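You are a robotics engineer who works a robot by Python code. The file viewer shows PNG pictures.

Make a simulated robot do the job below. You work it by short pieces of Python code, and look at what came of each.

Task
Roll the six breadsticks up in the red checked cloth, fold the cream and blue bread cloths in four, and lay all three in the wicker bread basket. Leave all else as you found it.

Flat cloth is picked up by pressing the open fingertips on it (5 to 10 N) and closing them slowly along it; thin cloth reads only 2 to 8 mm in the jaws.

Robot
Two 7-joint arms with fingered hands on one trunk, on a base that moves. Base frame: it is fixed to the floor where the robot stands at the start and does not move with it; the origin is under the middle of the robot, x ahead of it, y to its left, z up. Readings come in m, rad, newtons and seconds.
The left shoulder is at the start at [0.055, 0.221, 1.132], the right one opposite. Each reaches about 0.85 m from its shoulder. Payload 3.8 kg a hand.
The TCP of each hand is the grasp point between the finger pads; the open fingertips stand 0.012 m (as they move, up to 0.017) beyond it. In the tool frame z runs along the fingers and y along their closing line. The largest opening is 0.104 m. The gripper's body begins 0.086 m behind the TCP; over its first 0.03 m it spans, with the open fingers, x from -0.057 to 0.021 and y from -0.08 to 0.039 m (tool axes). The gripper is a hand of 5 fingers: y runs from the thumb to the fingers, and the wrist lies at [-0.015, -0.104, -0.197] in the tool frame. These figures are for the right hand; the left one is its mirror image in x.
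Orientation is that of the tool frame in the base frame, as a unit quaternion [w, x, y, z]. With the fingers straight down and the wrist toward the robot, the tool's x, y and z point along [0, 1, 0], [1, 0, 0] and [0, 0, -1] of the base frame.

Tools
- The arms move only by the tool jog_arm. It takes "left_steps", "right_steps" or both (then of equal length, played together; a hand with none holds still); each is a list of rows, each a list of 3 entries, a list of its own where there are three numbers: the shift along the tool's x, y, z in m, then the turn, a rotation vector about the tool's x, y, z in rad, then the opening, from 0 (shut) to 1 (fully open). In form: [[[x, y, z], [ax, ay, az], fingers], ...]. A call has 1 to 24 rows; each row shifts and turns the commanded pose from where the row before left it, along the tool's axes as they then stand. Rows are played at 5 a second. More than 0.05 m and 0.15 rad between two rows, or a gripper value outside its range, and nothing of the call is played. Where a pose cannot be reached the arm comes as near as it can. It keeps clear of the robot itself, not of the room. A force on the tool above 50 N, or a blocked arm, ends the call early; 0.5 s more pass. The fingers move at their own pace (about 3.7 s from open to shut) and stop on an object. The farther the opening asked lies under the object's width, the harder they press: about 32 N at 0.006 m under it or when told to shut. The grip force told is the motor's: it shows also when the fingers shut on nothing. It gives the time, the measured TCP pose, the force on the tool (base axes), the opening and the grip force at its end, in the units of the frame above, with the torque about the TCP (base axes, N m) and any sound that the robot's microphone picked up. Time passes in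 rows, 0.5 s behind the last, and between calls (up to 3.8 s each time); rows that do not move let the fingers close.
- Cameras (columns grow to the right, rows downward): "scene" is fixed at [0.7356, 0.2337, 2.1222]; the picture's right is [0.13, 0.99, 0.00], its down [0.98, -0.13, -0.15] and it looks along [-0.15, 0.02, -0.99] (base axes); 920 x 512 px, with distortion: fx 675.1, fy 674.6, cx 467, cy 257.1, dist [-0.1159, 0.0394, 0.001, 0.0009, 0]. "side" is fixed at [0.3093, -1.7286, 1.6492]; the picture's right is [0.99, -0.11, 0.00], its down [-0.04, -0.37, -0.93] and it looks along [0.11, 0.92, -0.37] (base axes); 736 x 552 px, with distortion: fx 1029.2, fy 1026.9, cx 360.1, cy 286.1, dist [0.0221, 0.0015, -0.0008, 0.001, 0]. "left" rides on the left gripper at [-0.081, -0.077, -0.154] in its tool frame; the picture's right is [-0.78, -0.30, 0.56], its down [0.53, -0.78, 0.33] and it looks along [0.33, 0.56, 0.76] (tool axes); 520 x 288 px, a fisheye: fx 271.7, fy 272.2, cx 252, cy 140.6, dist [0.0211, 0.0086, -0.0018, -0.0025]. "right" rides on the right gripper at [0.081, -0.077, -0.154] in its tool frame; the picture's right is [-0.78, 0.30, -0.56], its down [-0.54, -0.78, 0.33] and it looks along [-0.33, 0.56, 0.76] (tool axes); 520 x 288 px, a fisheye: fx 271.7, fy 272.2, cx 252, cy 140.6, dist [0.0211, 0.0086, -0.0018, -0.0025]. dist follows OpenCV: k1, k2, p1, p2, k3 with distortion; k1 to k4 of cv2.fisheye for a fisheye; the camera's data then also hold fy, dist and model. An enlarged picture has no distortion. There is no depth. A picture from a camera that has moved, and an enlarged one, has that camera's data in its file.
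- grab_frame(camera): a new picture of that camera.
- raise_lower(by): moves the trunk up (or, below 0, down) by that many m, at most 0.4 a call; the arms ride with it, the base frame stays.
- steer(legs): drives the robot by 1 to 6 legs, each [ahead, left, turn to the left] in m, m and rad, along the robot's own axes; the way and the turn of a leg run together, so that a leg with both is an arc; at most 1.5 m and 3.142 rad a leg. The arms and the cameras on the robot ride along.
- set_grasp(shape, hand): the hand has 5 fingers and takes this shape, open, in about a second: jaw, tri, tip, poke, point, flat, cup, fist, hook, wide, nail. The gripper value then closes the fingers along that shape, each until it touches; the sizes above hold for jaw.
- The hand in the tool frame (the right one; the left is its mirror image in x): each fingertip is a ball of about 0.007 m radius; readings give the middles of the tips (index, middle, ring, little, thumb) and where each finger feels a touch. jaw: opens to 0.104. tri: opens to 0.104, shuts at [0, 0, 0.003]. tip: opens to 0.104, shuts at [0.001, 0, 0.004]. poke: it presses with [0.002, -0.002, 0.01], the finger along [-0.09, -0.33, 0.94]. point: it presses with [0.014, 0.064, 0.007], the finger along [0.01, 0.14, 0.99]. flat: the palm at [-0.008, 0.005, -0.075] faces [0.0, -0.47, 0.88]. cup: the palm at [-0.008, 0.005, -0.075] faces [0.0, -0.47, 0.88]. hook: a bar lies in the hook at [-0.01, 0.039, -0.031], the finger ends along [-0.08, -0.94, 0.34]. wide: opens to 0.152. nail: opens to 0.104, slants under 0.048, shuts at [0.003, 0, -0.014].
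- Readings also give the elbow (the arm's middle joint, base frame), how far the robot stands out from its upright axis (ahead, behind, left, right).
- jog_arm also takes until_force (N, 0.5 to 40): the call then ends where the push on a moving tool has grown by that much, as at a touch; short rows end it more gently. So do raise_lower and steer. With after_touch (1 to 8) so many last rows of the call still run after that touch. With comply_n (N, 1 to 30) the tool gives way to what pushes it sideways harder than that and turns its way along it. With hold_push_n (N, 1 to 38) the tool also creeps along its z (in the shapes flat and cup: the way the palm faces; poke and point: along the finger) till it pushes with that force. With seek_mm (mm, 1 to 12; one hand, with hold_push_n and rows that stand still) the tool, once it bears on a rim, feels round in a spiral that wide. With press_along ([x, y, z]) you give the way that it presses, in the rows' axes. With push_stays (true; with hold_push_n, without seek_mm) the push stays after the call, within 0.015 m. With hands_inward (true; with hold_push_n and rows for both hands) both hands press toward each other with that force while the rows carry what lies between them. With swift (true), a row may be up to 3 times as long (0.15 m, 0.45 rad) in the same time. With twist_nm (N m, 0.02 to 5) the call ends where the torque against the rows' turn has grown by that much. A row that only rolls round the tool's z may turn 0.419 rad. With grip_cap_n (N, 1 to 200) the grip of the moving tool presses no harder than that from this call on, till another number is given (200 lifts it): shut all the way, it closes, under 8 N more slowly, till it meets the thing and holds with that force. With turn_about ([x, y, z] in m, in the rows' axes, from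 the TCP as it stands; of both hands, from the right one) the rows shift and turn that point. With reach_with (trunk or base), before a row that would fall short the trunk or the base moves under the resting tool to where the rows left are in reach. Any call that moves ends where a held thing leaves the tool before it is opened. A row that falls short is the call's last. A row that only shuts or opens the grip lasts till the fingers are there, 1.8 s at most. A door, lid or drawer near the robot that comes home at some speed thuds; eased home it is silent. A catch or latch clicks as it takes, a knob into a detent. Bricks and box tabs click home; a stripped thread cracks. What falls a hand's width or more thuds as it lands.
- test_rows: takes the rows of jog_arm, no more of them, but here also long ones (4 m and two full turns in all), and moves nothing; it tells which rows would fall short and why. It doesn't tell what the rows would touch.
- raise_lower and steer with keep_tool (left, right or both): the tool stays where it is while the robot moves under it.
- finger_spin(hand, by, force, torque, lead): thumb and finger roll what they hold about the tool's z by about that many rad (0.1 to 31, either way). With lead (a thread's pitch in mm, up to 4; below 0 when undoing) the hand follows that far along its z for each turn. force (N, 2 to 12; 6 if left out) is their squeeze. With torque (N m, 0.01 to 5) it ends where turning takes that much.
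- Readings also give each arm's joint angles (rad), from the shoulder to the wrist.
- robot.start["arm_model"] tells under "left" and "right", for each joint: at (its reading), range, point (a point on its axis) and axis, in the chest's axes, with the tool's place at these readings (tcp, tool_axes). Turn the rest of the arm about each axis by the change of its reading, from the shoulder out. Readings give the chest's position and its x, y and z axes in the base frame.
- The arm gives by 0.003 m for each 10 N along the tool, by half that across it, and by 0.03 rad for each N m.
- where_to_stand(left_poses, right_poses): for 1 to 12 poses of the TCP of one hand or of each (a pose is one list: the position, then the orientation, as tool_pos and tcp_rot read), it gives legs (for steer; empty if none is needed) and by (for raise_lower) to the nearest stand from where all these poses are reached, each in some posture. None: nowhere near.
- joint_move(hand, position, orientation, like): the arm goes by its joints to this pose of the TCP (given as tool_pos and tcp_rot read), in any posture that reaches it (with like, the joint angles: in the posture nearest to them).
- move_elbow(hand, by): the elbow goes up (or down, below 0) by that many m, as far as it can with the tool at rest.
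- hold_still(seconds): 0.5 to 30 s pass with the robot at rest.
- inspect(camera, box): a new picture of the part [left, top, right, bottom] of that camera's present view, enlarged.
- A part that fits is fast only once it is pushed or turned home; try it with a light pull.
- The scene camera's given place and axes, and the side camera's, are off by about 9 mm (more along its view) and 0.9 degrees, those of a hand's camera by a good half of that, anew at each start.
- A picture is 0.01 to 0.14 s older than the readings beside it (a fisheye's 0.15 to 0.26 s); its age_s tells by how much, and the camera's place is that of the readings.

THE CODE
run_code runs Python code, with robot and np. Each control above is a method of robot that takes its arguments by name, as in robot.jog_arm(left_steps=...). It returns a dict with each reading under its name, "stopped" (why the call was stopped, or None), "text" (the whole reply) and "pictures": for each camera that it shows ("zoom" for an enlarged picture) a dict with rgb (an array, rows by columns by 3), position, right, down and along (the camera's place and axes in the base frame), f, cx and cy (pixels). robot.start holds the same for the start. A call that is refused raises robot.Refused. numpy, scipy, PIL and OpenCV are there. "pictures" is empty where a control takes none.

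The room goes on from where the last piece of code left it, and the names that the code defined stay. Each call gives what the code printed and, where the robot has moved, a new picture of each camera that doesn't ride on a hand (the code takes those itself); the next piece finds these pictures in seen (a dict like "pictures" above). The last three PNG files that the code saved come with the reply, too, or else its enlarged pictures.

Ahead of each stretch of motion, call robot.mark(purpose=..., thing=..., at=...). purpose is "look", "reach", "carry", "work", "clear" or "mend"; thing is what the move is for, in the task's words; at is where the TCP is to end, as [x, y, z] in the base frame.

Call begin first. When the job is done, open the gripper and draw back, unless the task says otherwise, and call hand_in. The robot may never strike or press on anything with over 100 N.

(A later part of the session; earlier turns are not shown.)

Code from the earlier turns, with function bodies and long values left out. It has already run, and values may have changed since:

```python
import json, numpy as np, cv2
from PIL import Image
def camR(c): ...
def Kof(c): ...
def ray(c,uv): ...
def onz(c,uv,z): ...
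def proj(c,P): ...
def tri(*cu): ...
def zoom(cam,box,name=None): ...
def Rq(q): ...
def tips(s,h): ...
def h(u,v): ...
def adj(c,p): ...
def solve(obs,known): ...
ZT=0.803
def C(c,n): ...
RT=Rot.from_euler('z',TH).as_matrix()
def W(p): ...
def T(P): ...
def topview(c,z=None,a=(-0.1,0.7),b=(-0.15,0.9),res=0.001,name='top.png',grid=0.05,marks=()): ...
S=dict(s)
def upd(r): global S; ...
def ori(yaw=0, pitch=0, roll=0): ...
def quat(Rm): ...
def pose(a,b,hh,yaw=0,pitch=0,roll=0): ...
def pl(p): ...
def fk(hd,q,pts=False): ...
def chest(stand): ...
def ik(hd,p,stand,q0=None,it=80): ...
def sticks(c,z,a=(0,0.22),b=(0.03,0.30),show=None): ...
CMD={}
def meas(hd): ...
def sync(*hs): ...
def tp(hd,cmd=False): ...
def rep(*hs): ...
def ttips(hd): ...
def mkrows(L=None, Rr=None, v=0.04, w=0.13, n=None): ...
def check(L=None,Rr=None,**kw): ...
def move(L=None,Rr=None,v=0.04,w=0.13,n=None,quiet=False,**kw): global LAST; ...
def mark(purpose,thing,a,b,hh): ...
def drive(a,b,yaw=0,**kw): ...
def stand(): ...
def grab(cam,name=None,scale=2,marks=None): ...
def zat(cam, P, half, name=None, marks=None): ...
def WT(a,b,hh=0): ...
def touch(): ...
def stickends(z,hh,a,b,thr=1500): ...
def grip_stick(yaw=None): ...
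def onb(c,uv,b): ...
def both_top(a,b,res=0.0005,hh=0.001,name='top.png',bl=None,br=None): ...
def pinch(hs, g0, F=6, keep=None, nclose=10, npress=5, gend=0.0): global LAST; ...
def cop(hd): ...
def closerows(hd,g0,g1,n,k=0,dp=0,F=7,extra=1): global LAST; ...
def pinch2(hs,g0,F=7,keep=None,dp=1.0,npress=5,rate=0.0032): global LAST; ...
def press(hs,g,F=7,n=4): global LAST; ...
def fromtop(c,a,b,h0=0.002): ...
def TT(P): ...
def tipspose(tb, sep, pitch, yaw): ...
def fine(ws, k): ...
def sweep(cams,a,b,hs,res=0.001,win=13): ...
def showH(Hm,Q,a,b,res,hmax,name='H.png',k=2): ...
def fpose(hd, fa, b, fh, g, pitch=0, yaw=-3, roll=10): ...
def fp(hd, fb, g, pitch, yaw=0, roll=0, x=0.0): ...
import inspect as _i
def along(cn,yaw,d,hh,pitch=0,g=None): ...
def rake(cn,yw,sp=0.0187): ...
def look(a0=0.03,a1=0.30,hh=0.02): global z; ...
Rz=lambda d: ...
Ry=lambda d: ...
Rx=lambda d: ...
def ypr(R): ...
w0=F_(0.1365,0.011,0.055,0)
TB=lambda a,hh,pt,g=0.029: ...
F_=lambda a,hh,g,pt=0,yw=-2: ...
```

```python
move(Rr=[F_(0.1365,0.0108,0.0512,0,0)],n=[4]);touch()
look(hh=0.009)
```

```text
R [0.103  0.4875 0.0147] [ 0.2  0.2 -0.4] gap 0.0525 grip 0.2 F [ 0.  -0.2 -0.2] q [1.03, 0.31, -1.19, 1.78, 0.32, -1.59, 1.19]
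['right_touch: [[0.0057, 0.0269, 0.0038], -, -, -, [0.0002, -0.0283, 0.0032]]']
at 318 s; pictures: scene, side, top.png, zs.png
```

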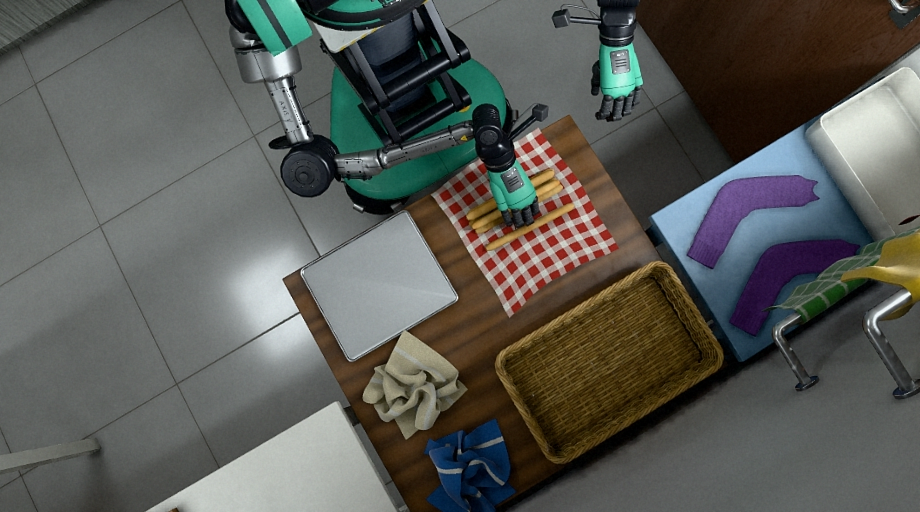

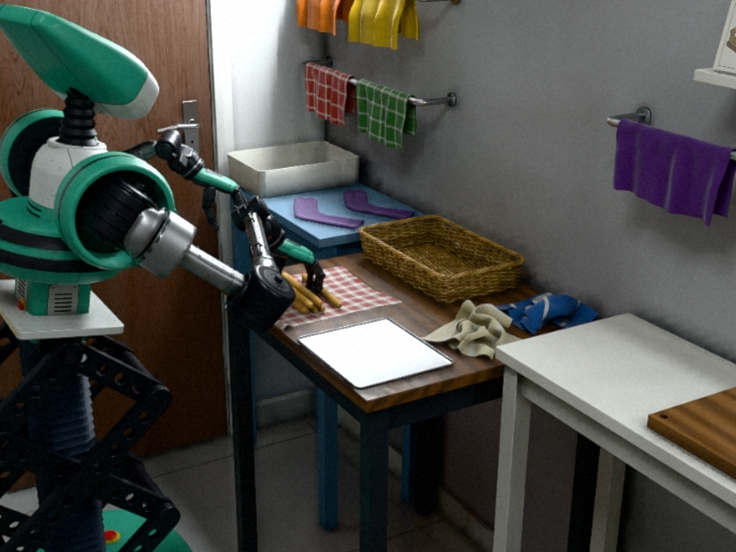

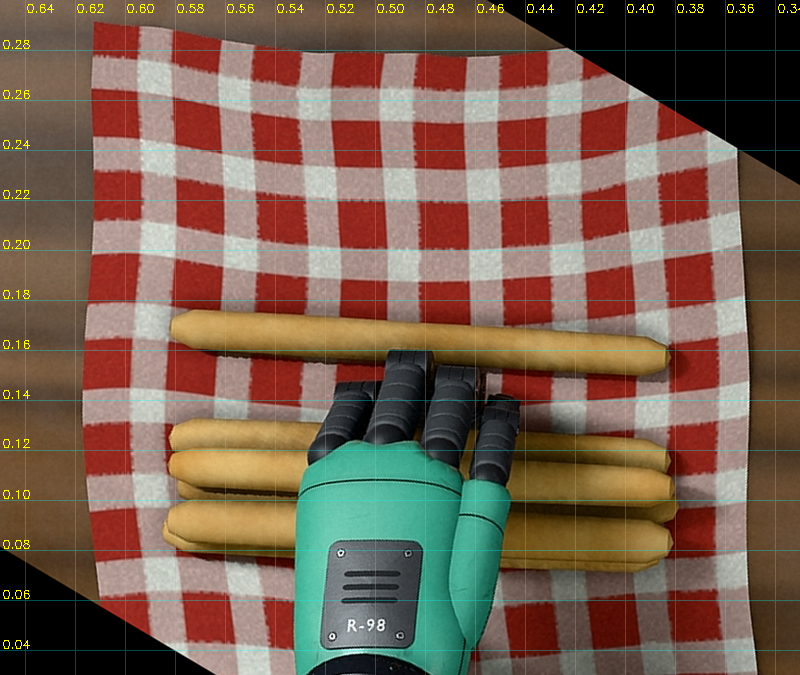

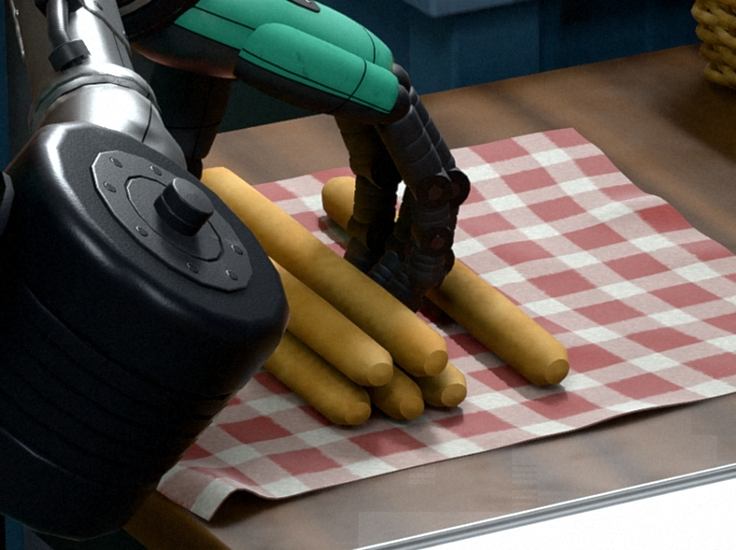

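```python
p=tp('right',1)
cn=(0.1635,0.4825);yw=-2
mark('mend','breadstick',*cn,0.0155)
move(Rr=[(p[0],p[1],p[2],0,0,0,0.058),(p[0],p[1],0.056,0,0,0,0.058),along(cn,yw,0.001,0.052,g=0.033),along(cn,yw,0.001,0.0155,g=0.027)],n=[2,3,5,3],grip_cap_n=6);touch()
look(hh=0.009)
```

```text
R [0.1661 0.482  0.0154] [-1.6  0.1 -0.1] gap 0.0281 grip 0.0 F [ 0.1 -0.4  0.1] q [1.09, 0.24, -1.14, 1.54, 0.36, -1.47, 1.11]
[]
at 321 s; pictures: scene, side, top.png, zs.png
```

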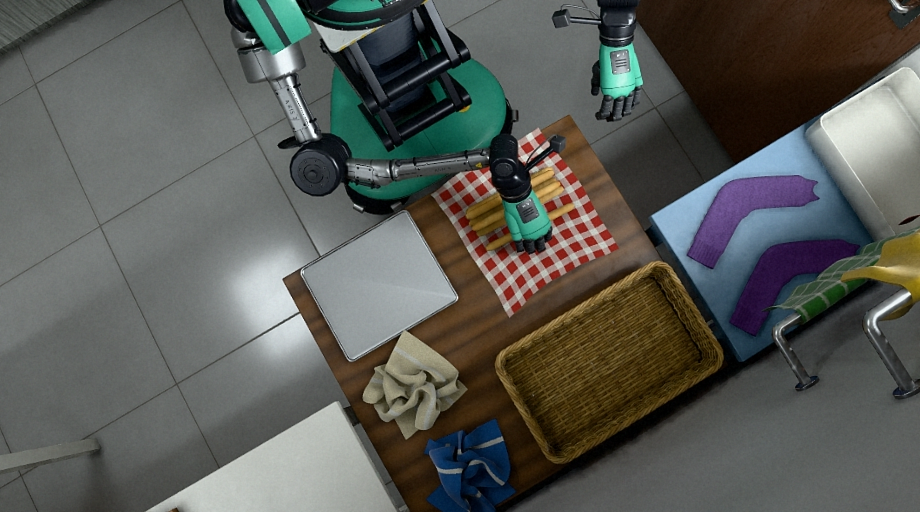

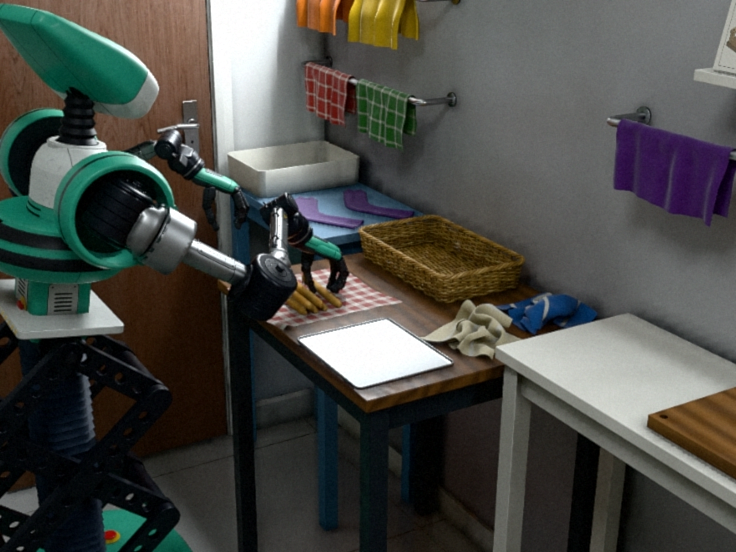

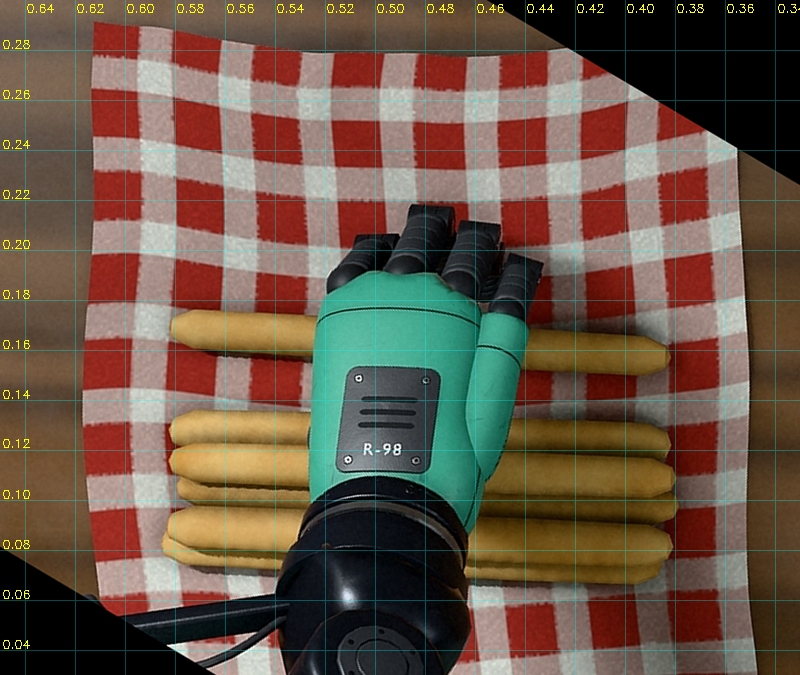

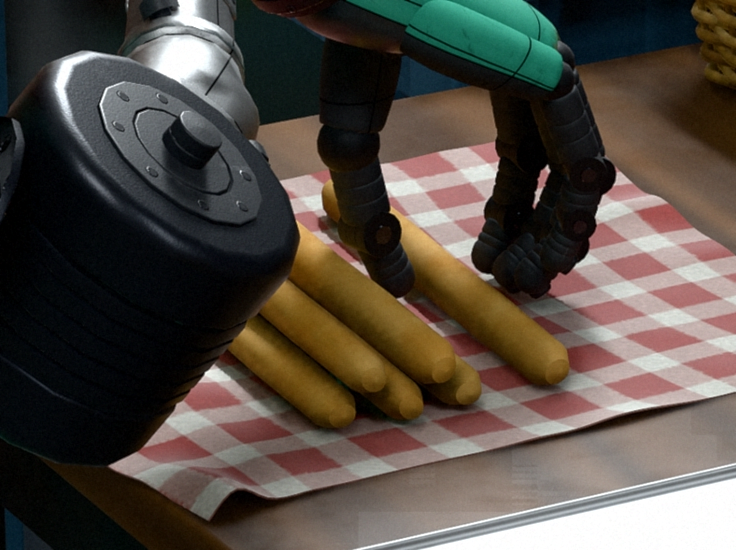

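```python
grip_stick()
mark('mend','breadstick',0.104,0.482,0.043)
move(Rr=[(0.164,0.482,0.062,-1,0,0),(0.11,0.481,0.064,0,0,0),(0.104,0.481,0.054,0,0,0)],n=[3,2,1])
look(hh=0.036)
```

```text
R [0.166  0.482  0.0158] [-1.5  0.2  0. ] gap 0.0125 grip 5.6 F [-0.1  0.2 -0.1] q [1.09, 0.24, -1.14, 1.54, 0.36, -1.48, 1.11]
['right_touch: [[0.006, 0.0079, 0.0043], [-0.0112, 0.0063, 0.0027], [-0.0264, 0.0049, 0.0024], -, [-0.0007, -0.0097, 0.005]]']
R [0.1032 0.4802 0.0541] [0.4 0.2 0. ] gap 0.013 grip 6.2 F [-0.2 -0.1 -0.2] q [1.07, 0.32, -1.13, 1.84, 0.38, -1.66, 1.16]
at 325 s; pictures: scene, side, top.png, zs.png
```

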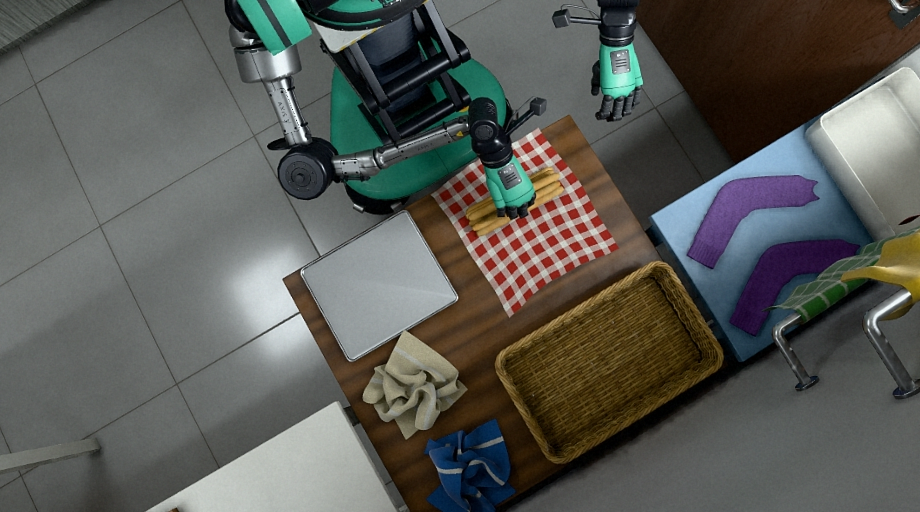

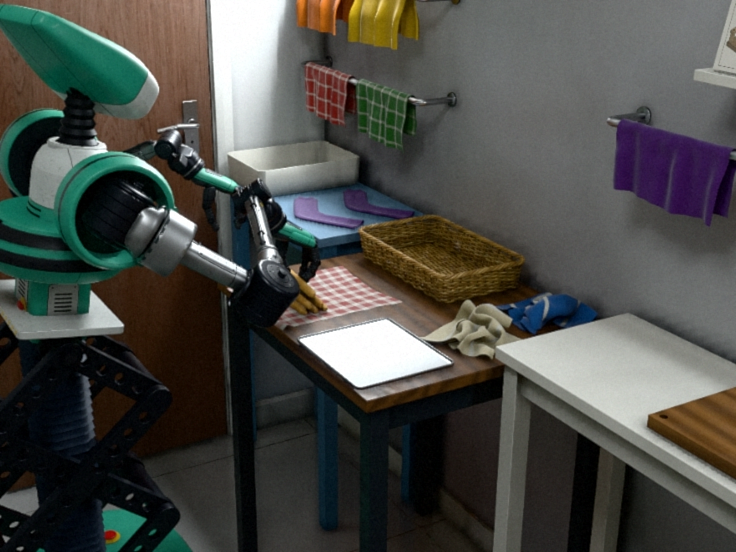

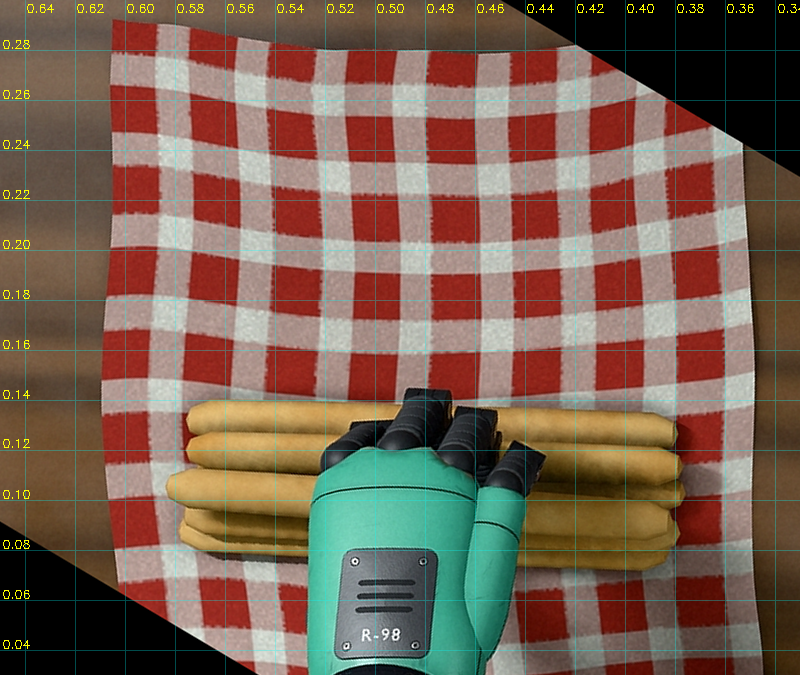

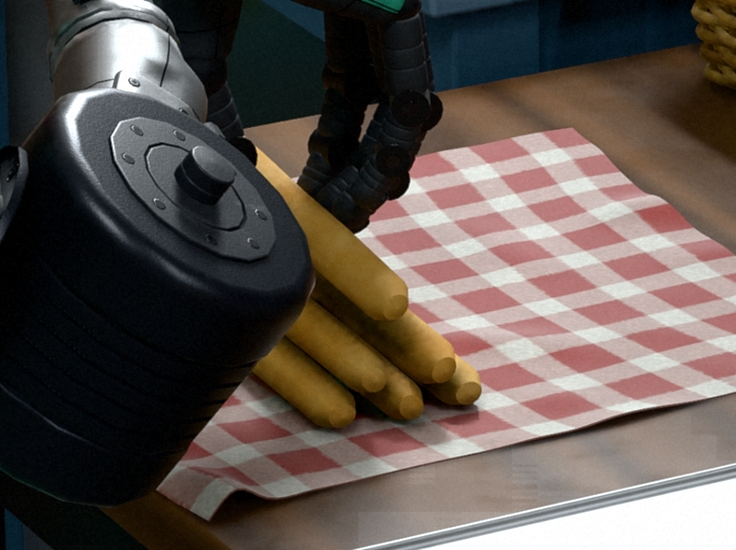

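```python
move(Rr=[(0.1045,0.480,0.0428,1.8,0,0),(0.1045,0.480,0.0428,1.8,0,0,0.024)],n=[3,3]);touch()
mark('clear','breadsticks',0.09,0.45,0.09)
move(Rr=[(0.1045,0.478,0.066,1.8,0,0),(0.09,0.44,0.09,1,-6,0,0.03)],n=[2,2])
look(hh=0.009)
r=zat('right',WT(0.10,0.49,0.01),130,'right.png')
```

```text
R [0.1037 0.4793 0.043 ] [ 2.1  0.3 -0. ] gap 0.0226 grip 0.1 F [ 0.1 -0.   0.1] q [1.06, 0.34, -1.14, 1.83, 0.38, -1.62, 1.13]
[]
R [0.0894 0.4393 0.09  ] [ 1.1 -5.9 -0. ] gap 0.0289 grip 0.0 F [ 0.4  0.  -0.1] q [1.06, 0.48, -1.1, 2.07, 0.36, -1.69, 1.17]
at 328 s; pictures: scene, side, top.png, zs.png, right.png
```

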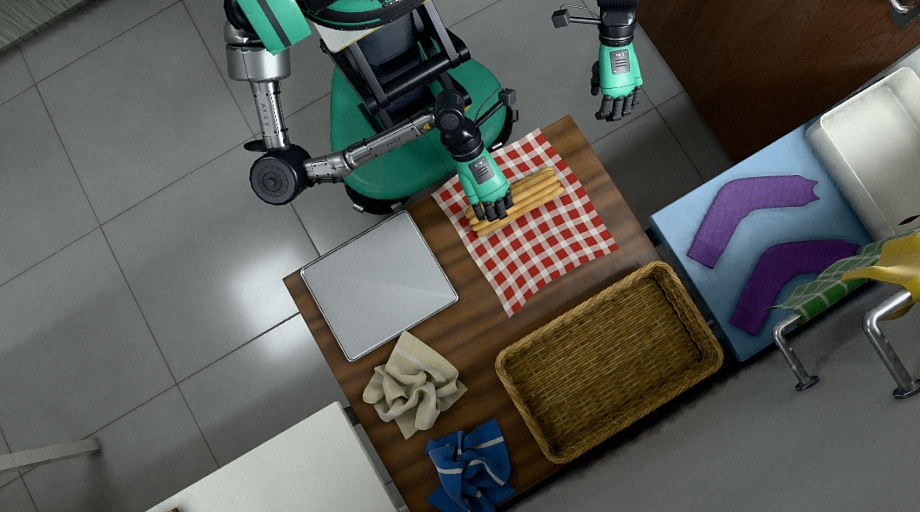

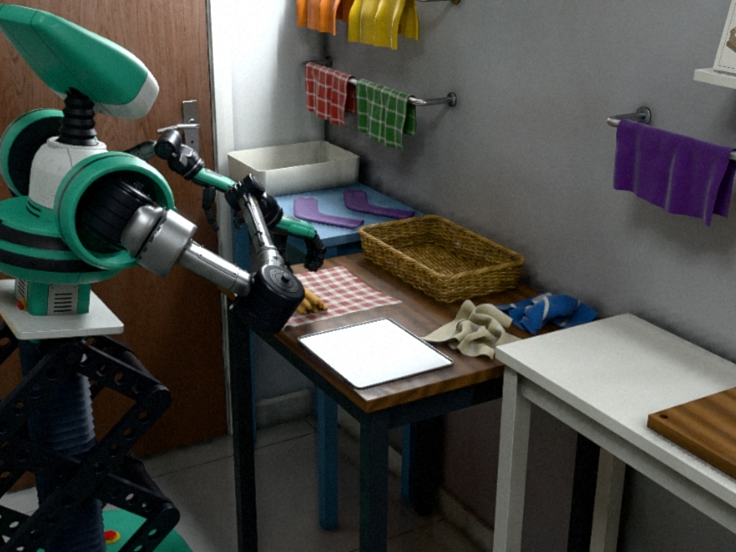

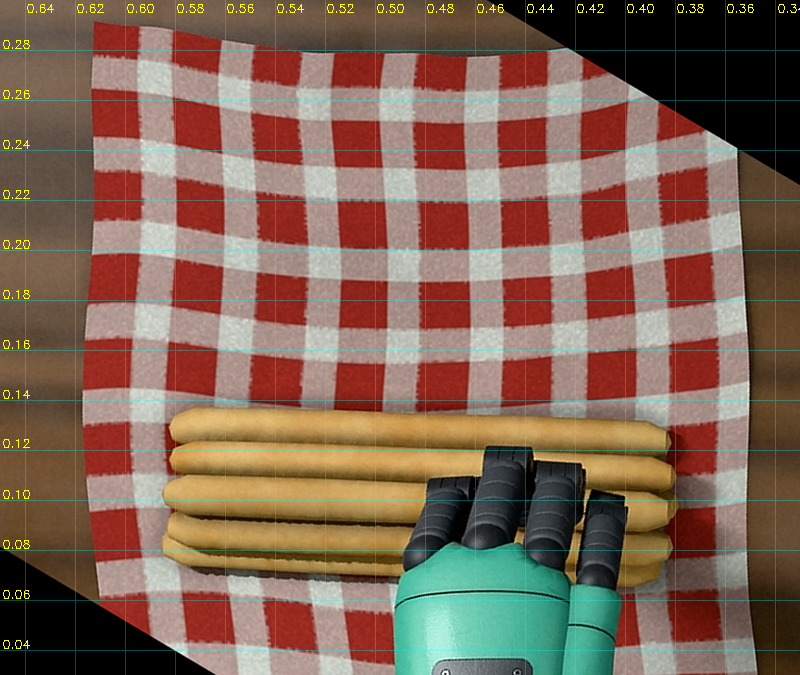

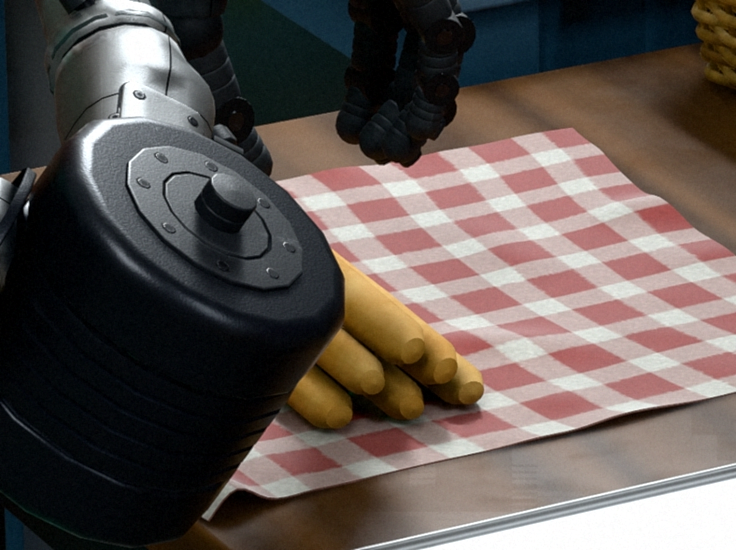

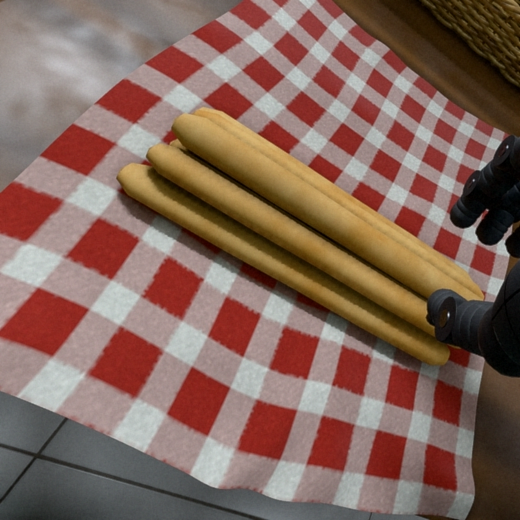

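```python
z=zat('scene',WT(0.0,0.49,0.0),110,'z1.png')
r=grab('right');l=grab('left')
ims=[]
for cc in (z,r,l):
    topview(cc,ZT+0.002,(-0.05,0.07),(0.30,0.68),0.0004,'t.png',0.02);ims.append(np.array(Image.open('t.png')))
Image.fromarray(np.vstack(ims)).save('top.png')
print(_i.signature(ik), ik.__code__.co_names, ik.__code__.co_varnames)
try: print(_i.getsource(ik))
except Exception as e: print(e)
am=robot.start['arm_model']['right']
print([ (k,v) for k,v in am.items() if k!='joints'][:3] if isinstance(am,dict) else am)
print(S['chest position'],S['chest axes'],S['trunk travel left (down, up)'])
```

```text
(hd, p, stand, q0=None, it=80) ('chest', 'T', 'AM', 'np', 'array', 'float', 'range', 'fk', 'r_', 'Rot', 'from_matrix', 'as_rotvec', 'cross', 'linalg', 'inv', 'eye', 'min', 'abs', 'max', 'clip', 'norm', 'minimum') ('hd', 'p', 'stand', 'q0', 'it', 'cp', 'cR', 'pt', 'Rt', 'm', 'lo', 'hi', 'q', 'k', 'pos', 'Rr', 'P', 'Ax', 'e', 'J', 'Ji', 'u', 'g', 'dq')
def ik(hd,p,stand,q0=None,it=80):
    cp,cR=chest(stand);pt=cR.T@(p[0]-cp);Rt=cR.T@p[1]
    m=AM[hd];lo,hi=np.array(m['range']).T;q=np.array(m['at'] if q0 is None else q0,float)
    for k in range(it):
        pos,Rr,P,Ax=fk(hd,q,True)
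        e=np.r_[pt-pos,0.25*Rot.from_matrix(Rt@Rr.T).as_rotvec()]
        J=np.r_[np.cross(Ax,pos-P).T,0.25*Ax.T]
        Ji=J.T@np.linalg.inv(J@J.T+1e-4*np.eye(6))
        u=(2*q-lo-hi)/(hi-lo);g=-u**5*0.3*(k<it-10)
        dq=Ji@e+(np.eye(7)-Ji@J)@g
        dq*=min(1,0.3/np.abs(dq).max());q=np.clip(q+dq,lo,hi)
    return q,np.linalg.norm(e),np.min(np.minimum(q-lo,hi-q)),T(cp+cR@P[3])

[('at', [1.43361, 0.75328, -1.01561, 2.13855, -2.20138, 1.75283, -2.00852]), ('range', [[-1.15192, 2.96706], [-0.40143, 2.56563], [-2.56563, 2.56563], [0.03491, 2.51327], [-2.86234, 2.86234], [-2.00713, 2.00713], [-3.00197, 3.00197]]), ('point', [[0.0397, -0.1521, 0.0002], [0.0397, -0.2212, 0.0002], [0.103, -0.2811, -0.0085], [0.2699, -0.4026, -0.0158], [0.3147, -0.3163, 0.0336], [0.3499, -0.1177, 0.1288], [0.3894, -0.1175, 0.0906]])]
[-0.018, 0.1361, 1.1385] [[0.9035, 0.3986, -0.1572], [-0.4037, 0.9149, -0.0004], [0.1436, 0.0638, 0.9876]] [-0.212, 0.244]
at 328 s; pictures: z1.png, t.png, top.png
```

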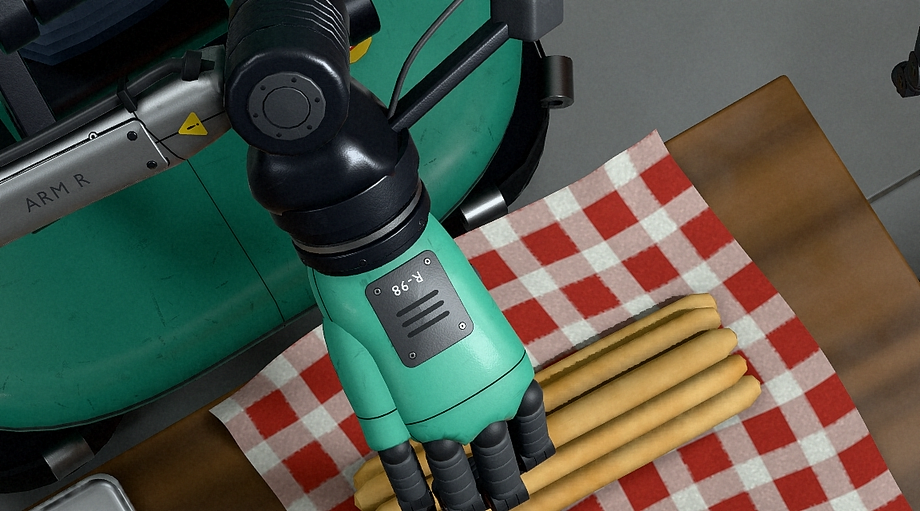

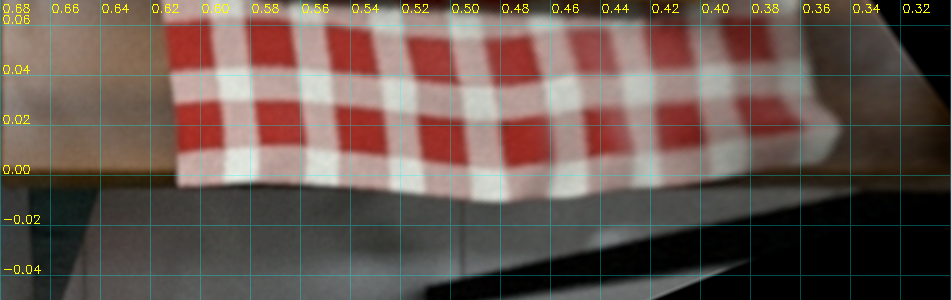

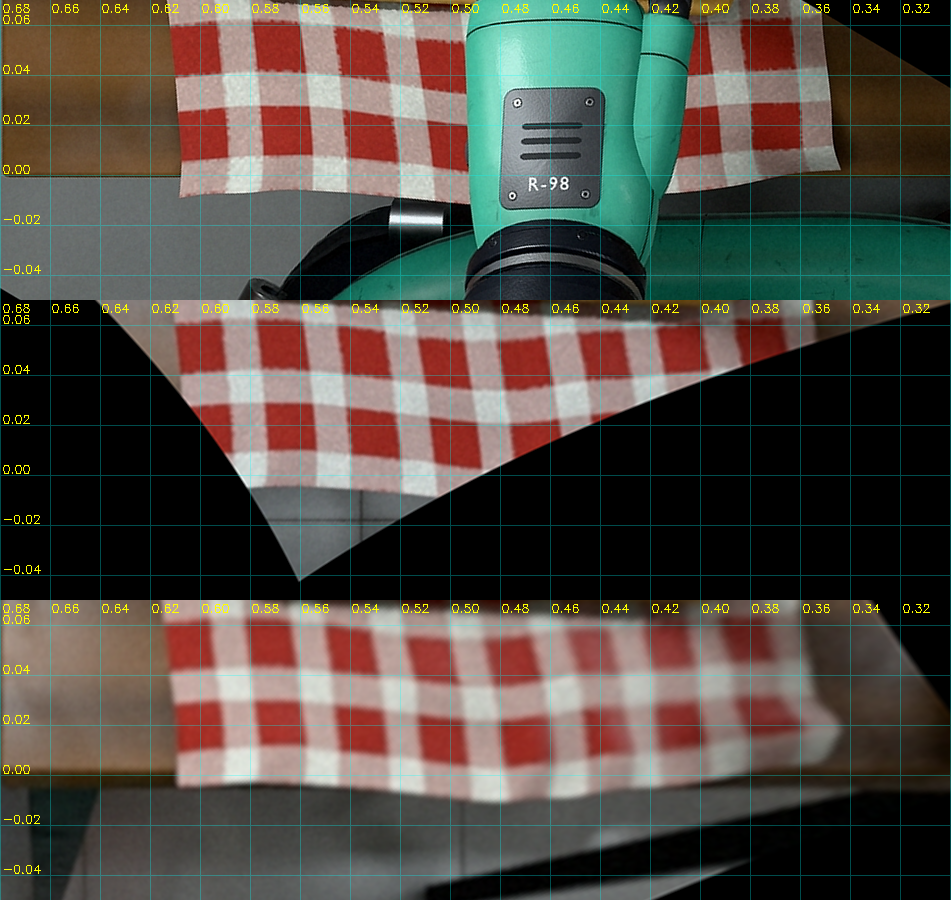

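```python
s=robot.start
qL=np.array(S['left_joint angles']);qR=np.array(S['right_joint angles'])
print(stand())
def feas(hd,ws,st,q0=None):
    q=(qL if hd=='left' else qR) if q0 is None else q0;out=[]
    for w_ in ws:
        q,e,m,el=ik(hd,pose(*w_[:6]),st,q);out.append((round(e,4),round(m,2)))
    return out,q,el
for sa in (-0.40,-0.45,-0.50,-0.55):
  for dz in (0,0.1):
    st=(sa,0.47,0,dz)
    for hd,b in (('right',0.372),('left',0.59)):
        o_,q,el=feas(hd,[(0.0,b,0.0,0,-30,0),(0.0,b,0.0,0,-45,0),(0.0,b,0.0,0,-55,0),(0.09,b,0.06,0,0,0)],st)
        o2_,q,el=feas(hd,[(0.255,b,0.012,90 if hd=='right' else -90,0,0)],st)
        print(sa,dz,hd,o_,o2_)
```

```text
(np.float64(-0.40080991775455355), np.float64(0.45417726329679997), np.float64(0.7923027872878508), 0.0008000000000001339)
-0.4 0 right [(np.float64(0.0), np.float64(0.11)), (np.float64(0.0), np.float64(0.23)), (np.float64(0.0), np.float64(0.34)), (np.float64(0.0), np.float64(0.38))] [(np.float64(0.0017), np.float64(0.16))]
-0.4 0 left [(np.float64(0.0), np.float64(0.09)), (np.float64(0.0), np.float64(0.2)), (np.float64(0.0), np.float64(0.32)), (np.float64(0.0), np.float64(0.36))] [(np.float64(0.0015), np.float64(0.16))]
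-0.4 0.1 right [(np.float64(0.0), np.float64(0.42)), (np.float64(0.0), np.float64(0.57)), (np.float64(0.0), np.float64(0.71)), (np.float64(0.0), np.float64(0.51))] [(np.float64(0.0303), np.float64(0.31))]
-0.4 0.1 left [(np.float64(0.0), np.float64(0.4)), (np.float64(0.0), np.float64(0.55)), (np.float64(0.0), np.float64(0.69)), (np.float64(0.0), np.float64(0.49))] [(np.float64(0.0298), np.float64(0.3))]
-0.45 0 right [(np.float64(0.0), np.float64(0.22)), (np.float64(0.0), np.float64(0.32)), (np.float64(0.0), np.float64(0.42)), (np.float64(0.0), np.float64(0.55))] [(np.float64(0.0497), np.float64(0.09))]
-0.45 0 left [(np.float64(0.0), np.float64(0.2)), (np.float64(0.0), np.float64(0.29)), (np.float64(0.0), np.float64(0.4)), (np.float64(0.0), np.float64(0.55))] [(np.float64(0.0422), np.float64(0.43))]
-0.45 0.1 right [(np.float64(0.0), np.float64(0.52)), (np.float64(0.0), np.float64(0.65)), (np.float64(0.0), np.float64(0.79)), (np.float64(0.0), np.float64(0.69))] [(np.float64(0.0649), np.float64(0.14))]
-0.45 0.1 left [(np.float64(0.0), np.float64(0.49)), (np.float64(0.0), np.float64(0.63)), (np.float64(0.0), np.float64(0.77)), (np.float64(0.0), np.float64(0.68))] [(np.float64(0.0762), np.float64(0.3))]
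-0.5 0 right [(np.float64(0.0), np.float64(0.36)), (np.float64(0.0), np.float64(0.43)), (np.float64(0.0), np.float64(0.53)), (np.float64(0.0), np.float64(0.61))] [(np.float64(0.0968), np.float64(0.0))]
-0.5 0 left [(np.float64(0.0), np.float64(0.34)), (np.float64(0.0), np.float64(0.41)), (np.float64(0.0), np.float64(0.51)), (np.float64(0.0), np.float64(0.63))] [(np.float64(0.0901), np.float64(0.12))]
-0.5 0.1 right [(np.float64(0.0), np.float64(0.64)), (np.float64(0.0), np.float64(0.76)), (np.float64(0.0), np.float64(0.89)), (np.float64(0.0), np.float64(0.76))] [(np.float64(0.1242), np.float64(0.0))]
-0.5 0.1 left [(np.float64(0.0), np.float64(0.62)), (np.float64(0.0), np.float64(0.74)), (np.float64(0.0), np.float64(0.87)), (np.float64(0.0), np.float64(0.79))] [(np.float64(0.1126), np.float64(0.12))]
-0.55 0 right [(np.float64(0.0), np.float64(0.51)), (np.float64(0.0), np.float64(0.57)), (np.float64(0.0), np.float64(0.65)), (np.float64(0.0), np.float64(0.68))] [(np.float64(0.1305), np.float64(0.42))]
-0.55 0 left [(np.float64(0.0), np.float64(0.49)), (np.float64(0.0), np.float64(0.55)), (np.float64(0.0), np.float64(0.64)), (np.float64(0.0), np.float64(0.69))] [(np.float64(0.139), np.float64(0.09))]
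-0.55 0.1 right [(np.float64(0.0), np.float64(0.78)), (np.float64(0.0), np.float64(0.82)), (np.float64(0.0), np.float64(0.86)), (np.float64(0.0), np.float64(0.82))] [(np.float64(0.172), np.float64(0.0))]
-0.55 0.1 left [(np.float64(0.0), np.float64(0.76)), (np.float64(0.0), np.float64(0.77)), (np.float64(0.0), np.float64(0.9)), (np.float64(0.0), np.float64(0.87))] [(np.float64(0.1652), np.float64(0.08))]
at 328 s; pictures: none, as the robot has not moved
```

```python
sync()
bR,bL=0.372,0.590
def E2(aR,aL,hh,g,pt=-50): return [fp('left',(aL,bL,hh),g,pt,0)],[fp('right',(aR,bR,hh),g,pt,0)]
L1,R1=E2(0.012,0.006,0.05,0.048);L2,R2=E2(0.030,0.024,0.0105,0.048)
print(L1,R1,L2,R2)
check(L=L1+L2,Rr=R1+R2,n=[8,3])
```

```text
[(np.float64(-0.016990593672758618), np.float64(0.59), np.float64(0.028823772702057847), 0, -50, 0, 0.048)] [(np.float64(-0.01099059367275862), np.float64(0.372), np.float64(0.028823772702057847), 0, -50, 0, 0.048)] [(np.float64(0.0010094063272413807), np.float64(0.59), np.float64(-0.010676227297942155), 0, -50, 0, 0.048)] [(np.float64(0.007009406327241379), np.float64(0.372), np.float64(-0.010676227297942155), 0, -50, 0, 0.048)]
14 rows: left hand would fall short: row 2, 3, 4, 5, 6, 7, 8, 9, 10, 11 (row 2: joint 4 at its end (1 is at the shoulder); short by 0.013 m and 0.087 rad; another posture of the arm reaches the last pose; with reach_with the robot looks for a place from which the rows are in reach)
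left
at 328 s; pictures: scene, side
```

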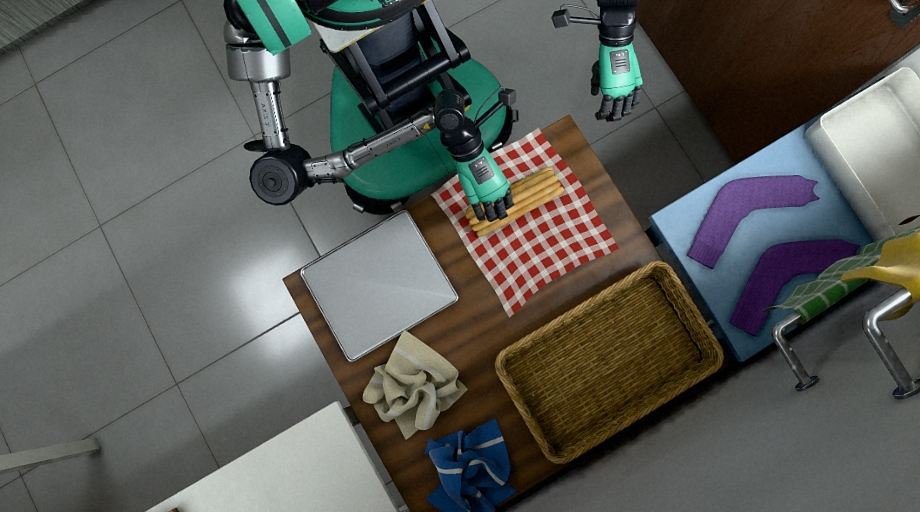

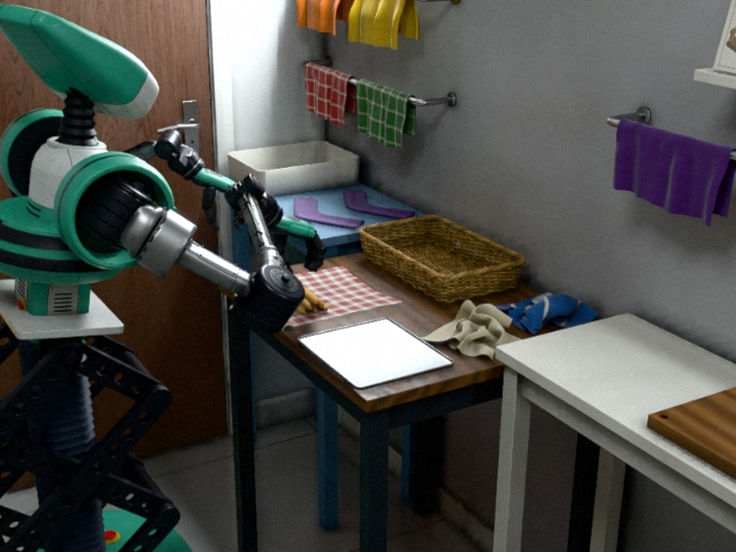

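```python
mark('reach','red checked cloth',0.0,0.372,0.0)
drive(-0.495,0.475,0)
rep()
check(L=L1+L2,Rr=R1+R2,n=[8,3])
```

```text
stand [-0.4969  0.4715] -0.1 None
L [-0.0511  0.7148  0.1166] [-18.5  -4.5  -4.9] gap 0.0338 grip 0.0 F [ 0.4  0.4 -0.3] q [0.15, 1.07, 0.08, 2.32, 1.06, -1.24, 0.36]
R [-0.0053  0.4525  0.0894] [ 0.4 -5.8 -0. ] gap 0.0289 grip 0.1 F [ 0.1 -0.3 -0.1] q [1.06, 0.48, -1.1, 2.06, 0.36, -1.69, 1.17]
14 rows: left hand would fall short: row 3, 4, 5 (row 3: joint 4 at its end (1 is at the shoulder); short by 0.008 m and 0.052 rad; another posture of the arm reaches the last pose; with reach_with the robot looks for a place from which the rows are in reach)
left
at 330 s; pictures: scene, side
```

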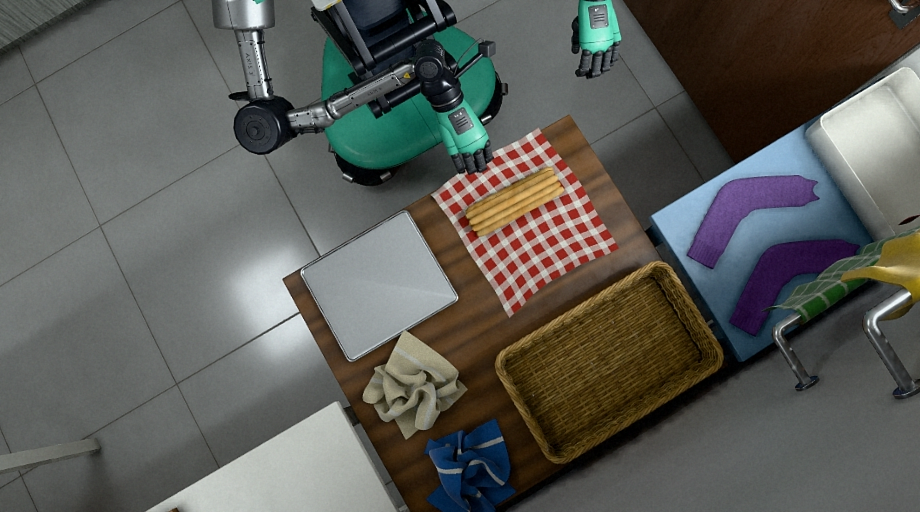

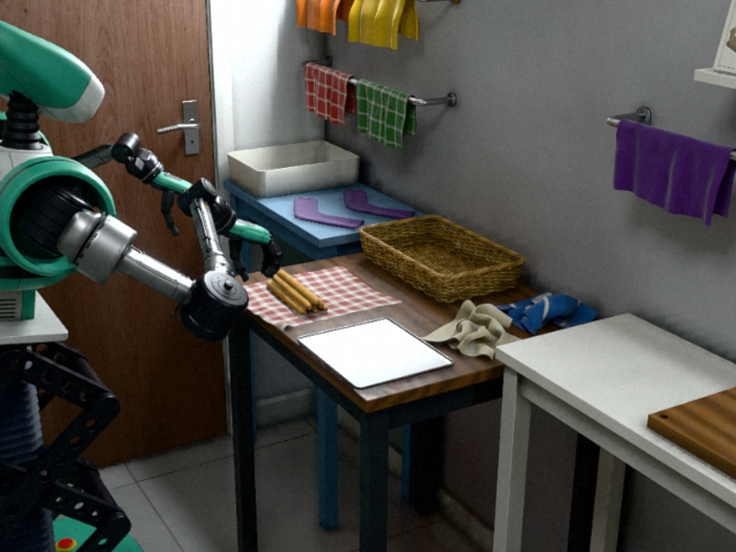

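```python
L0=[(0.0,0.66,0.068,-8,-16,-2,0.048)];R0=[(0.0,0.42,0.066,0,-20,0,0.048)]
L2,R2=E2(0.030,0.024,0.016,0.048)
check(L=L0+L1+L2,Rr=R0+R1+R2,n=[3,6,3])
out_,_=mkrows(L0+L1+L2,R0+R1+R2,n=[3,6,3])
t_=robot.test_rows(left_steps=out_['left'],right_steps=out_['right'])['text']
if 'short' not in t_.split('fingertips at')[0]:
    move(L=L0+L1+L2,Rr=R0+R1+R2,n=[3,6,3],grip_cap_n=200);touch();print(ttips('left'));print(ttips('right'))
    r=zat('right',WT(0.01,0.372,0.0),90,'right.png',marks=tips(S,'right'))
    l=zat('left',WT(0.01,0.59,0.0),90,'left.png',marks=tips(S,'left'))
    z=zat('scene',WT(0.03,0.49,0.0),120)
    topview(z,ZT+0.01,(-0.08,0.16),(0.30,0.68),0.0004,'top.png',0.02,marks=np.r_[ttips('left'),ttips('right')])
```

```text
12 rows: every row is in reach
left 
L [ 0.0013  0.5897 -0.0051] [ -0.1 -50.4   0. ] gap 0.0473 grip 0.0 F [-0.   0.7 -0.8] q [-0.13, 0.33, -0.47, 2.04, -1.25, -0.56, 1.4]
R [ 0.0069  0.3723 -0.0049] [ -0.3 -49.9  -0.1] gap 0.0458 grip 0.0 F [ 0.2 -0.3 -0.2] q [0.72, 0.79, -1.44, 2.0, -0.91, -1.28, 1.79]
[]
[[ 0.0239  0.5845  0.017 ]
 [ 0.0247  0.601   0.0164]
 [ 0.0218  0.6173  0.0181]
 [ 0.0126  0.6322  0.0278]
 [-0.016   0.5894 -0.0315]]
[[ 0.0304  0.3784  0.0158]
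 [ 0.0301  0.3611  0.0158]
 [ 0.0257  0.3437  0.0191]
 [ 0.0184  0.3306  0.0282]
 [-0.0117  0.3721 -0.0327]]
at 333 s; pictures: scene, side, right.png, left.png, top.png
```

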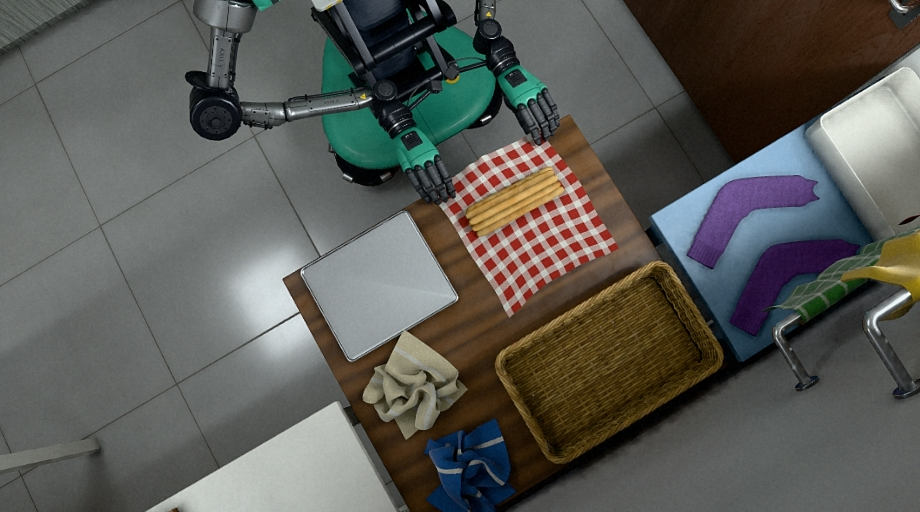

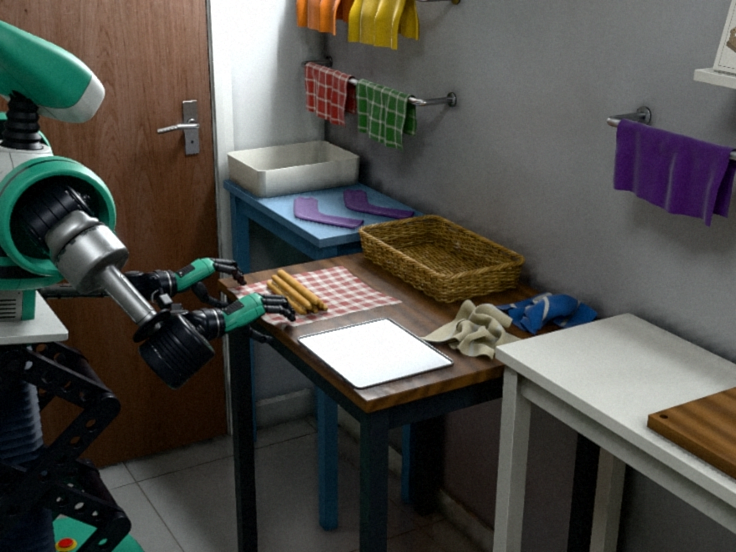

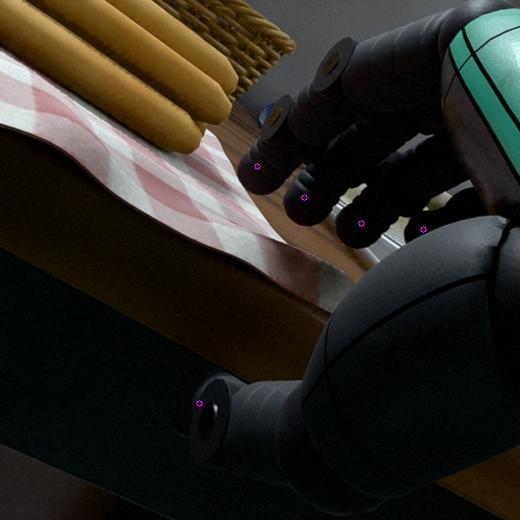

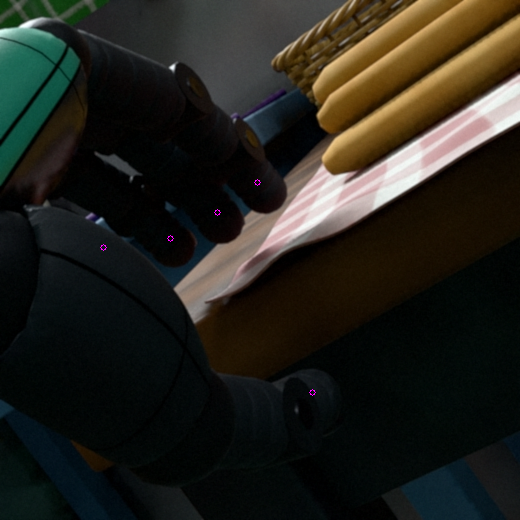

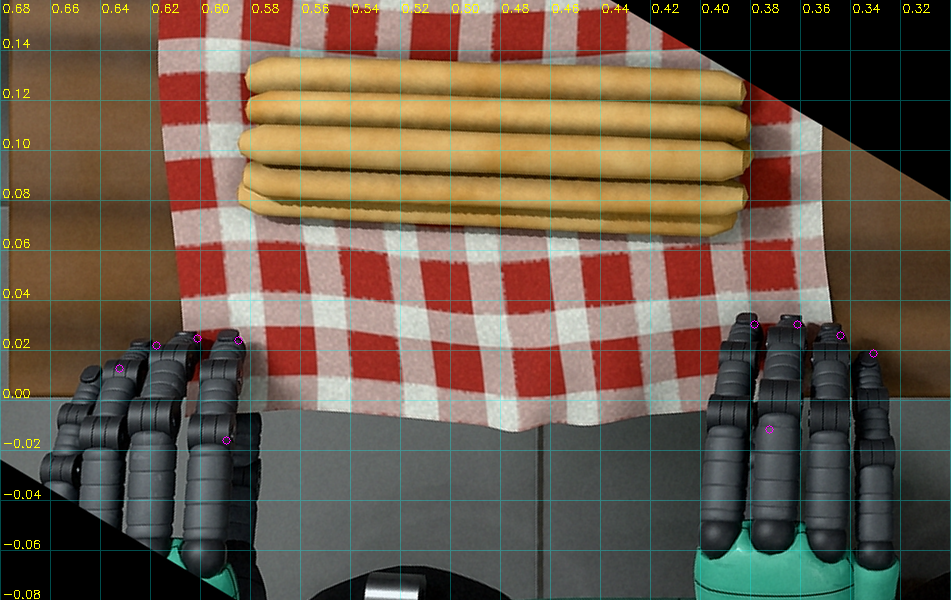

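```python
def wrows(hd,d,n,g):
    # n rows that shift by d (table axes) in all
    dv=CMD[hd][1].T@(RT@np.array(d,float))/n
    return [[dv.tolist(),[0,0,0],g/0.104]]*n
def downax(hd='right'): return (CMD[hd][1].T@np.array([0,0,-1.0])).tolist()
mark('work','red checked cloth',-0.016,0.372,-0.01)
g=0.048
rl=wrows('left',(0.002,-0.004,-0.004),2,g)+wrows('left',(0,0,0),3,g)+wrows('left',(-0.020,0,0),7,g)+wrows('left',(0,0,0),1,g)
rr=wrows('right',(0,0,-0.004),2,g)+wrows('right',(0,0,0),3,g)+wrows('right',(-0.023,0,0),7,g)+wrows('right',(0,0,0),1,g)
r_=upd(robot.jog_arm(left_steps=rl,right_steps=rr,hold_push_n=3.5,press_along=downax()));print(r_['stopped']);sync();rep();touch();print(ttips('left'));print(ttips('right'))
r=zat('right',WT(0.0,0.372,0.0),90,'right.png')
l=zat('left',WT(0.0,0.59,0.0),90,'left.png')
z=zat('scene',WT(0.03,0.49,0.0),120)
topview(z,ZT+0.005,(-0.08,0.16),(0.30,0.68),0.0004,'top.png',0.02,marks=np.r_[ttips('left'),ttips('right')])
```

```text
None
L [-0.0175  0.5858 -0.0165] [ -0.1 -50.7   0. ] gap 0.0484 grip 0.1 F [1.3 0.2 4.3] q [-0.19, 0.33, -0.48, 2.03, -1.38, -0.56, 1.5]
R [-0.0162  0.3727 -0.017 ] [ -0.1 -50.6  -0. ] gap 0.0473 grip 0.0 F [1.6 0.1 5.1] q [0.67, 0.79, -1.47, 2.01, -0.99, -1.31, 1.82]
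[]
[[ 0.0049  0.5805  0.0057]
 [ 0.0058  0.597   0.0052]
 [ 0.0029  0.6133  0.0068]
 [-0.0064  0.6282  0.0165]
 [-0.0347  0.5855 -0.043 ]]
[[ 0.0073  0.3785  0.0055]
 [ 0.0073  0.3605  0.0055]
 [ 0.0025  0.3442  0.0072]
 [-0.0048  0.3311  0.0162]
 [-0.0344  0.3725 -0.045 ]]
at 336 s; pictures: scene, side, right.png, left.png, top.png
```

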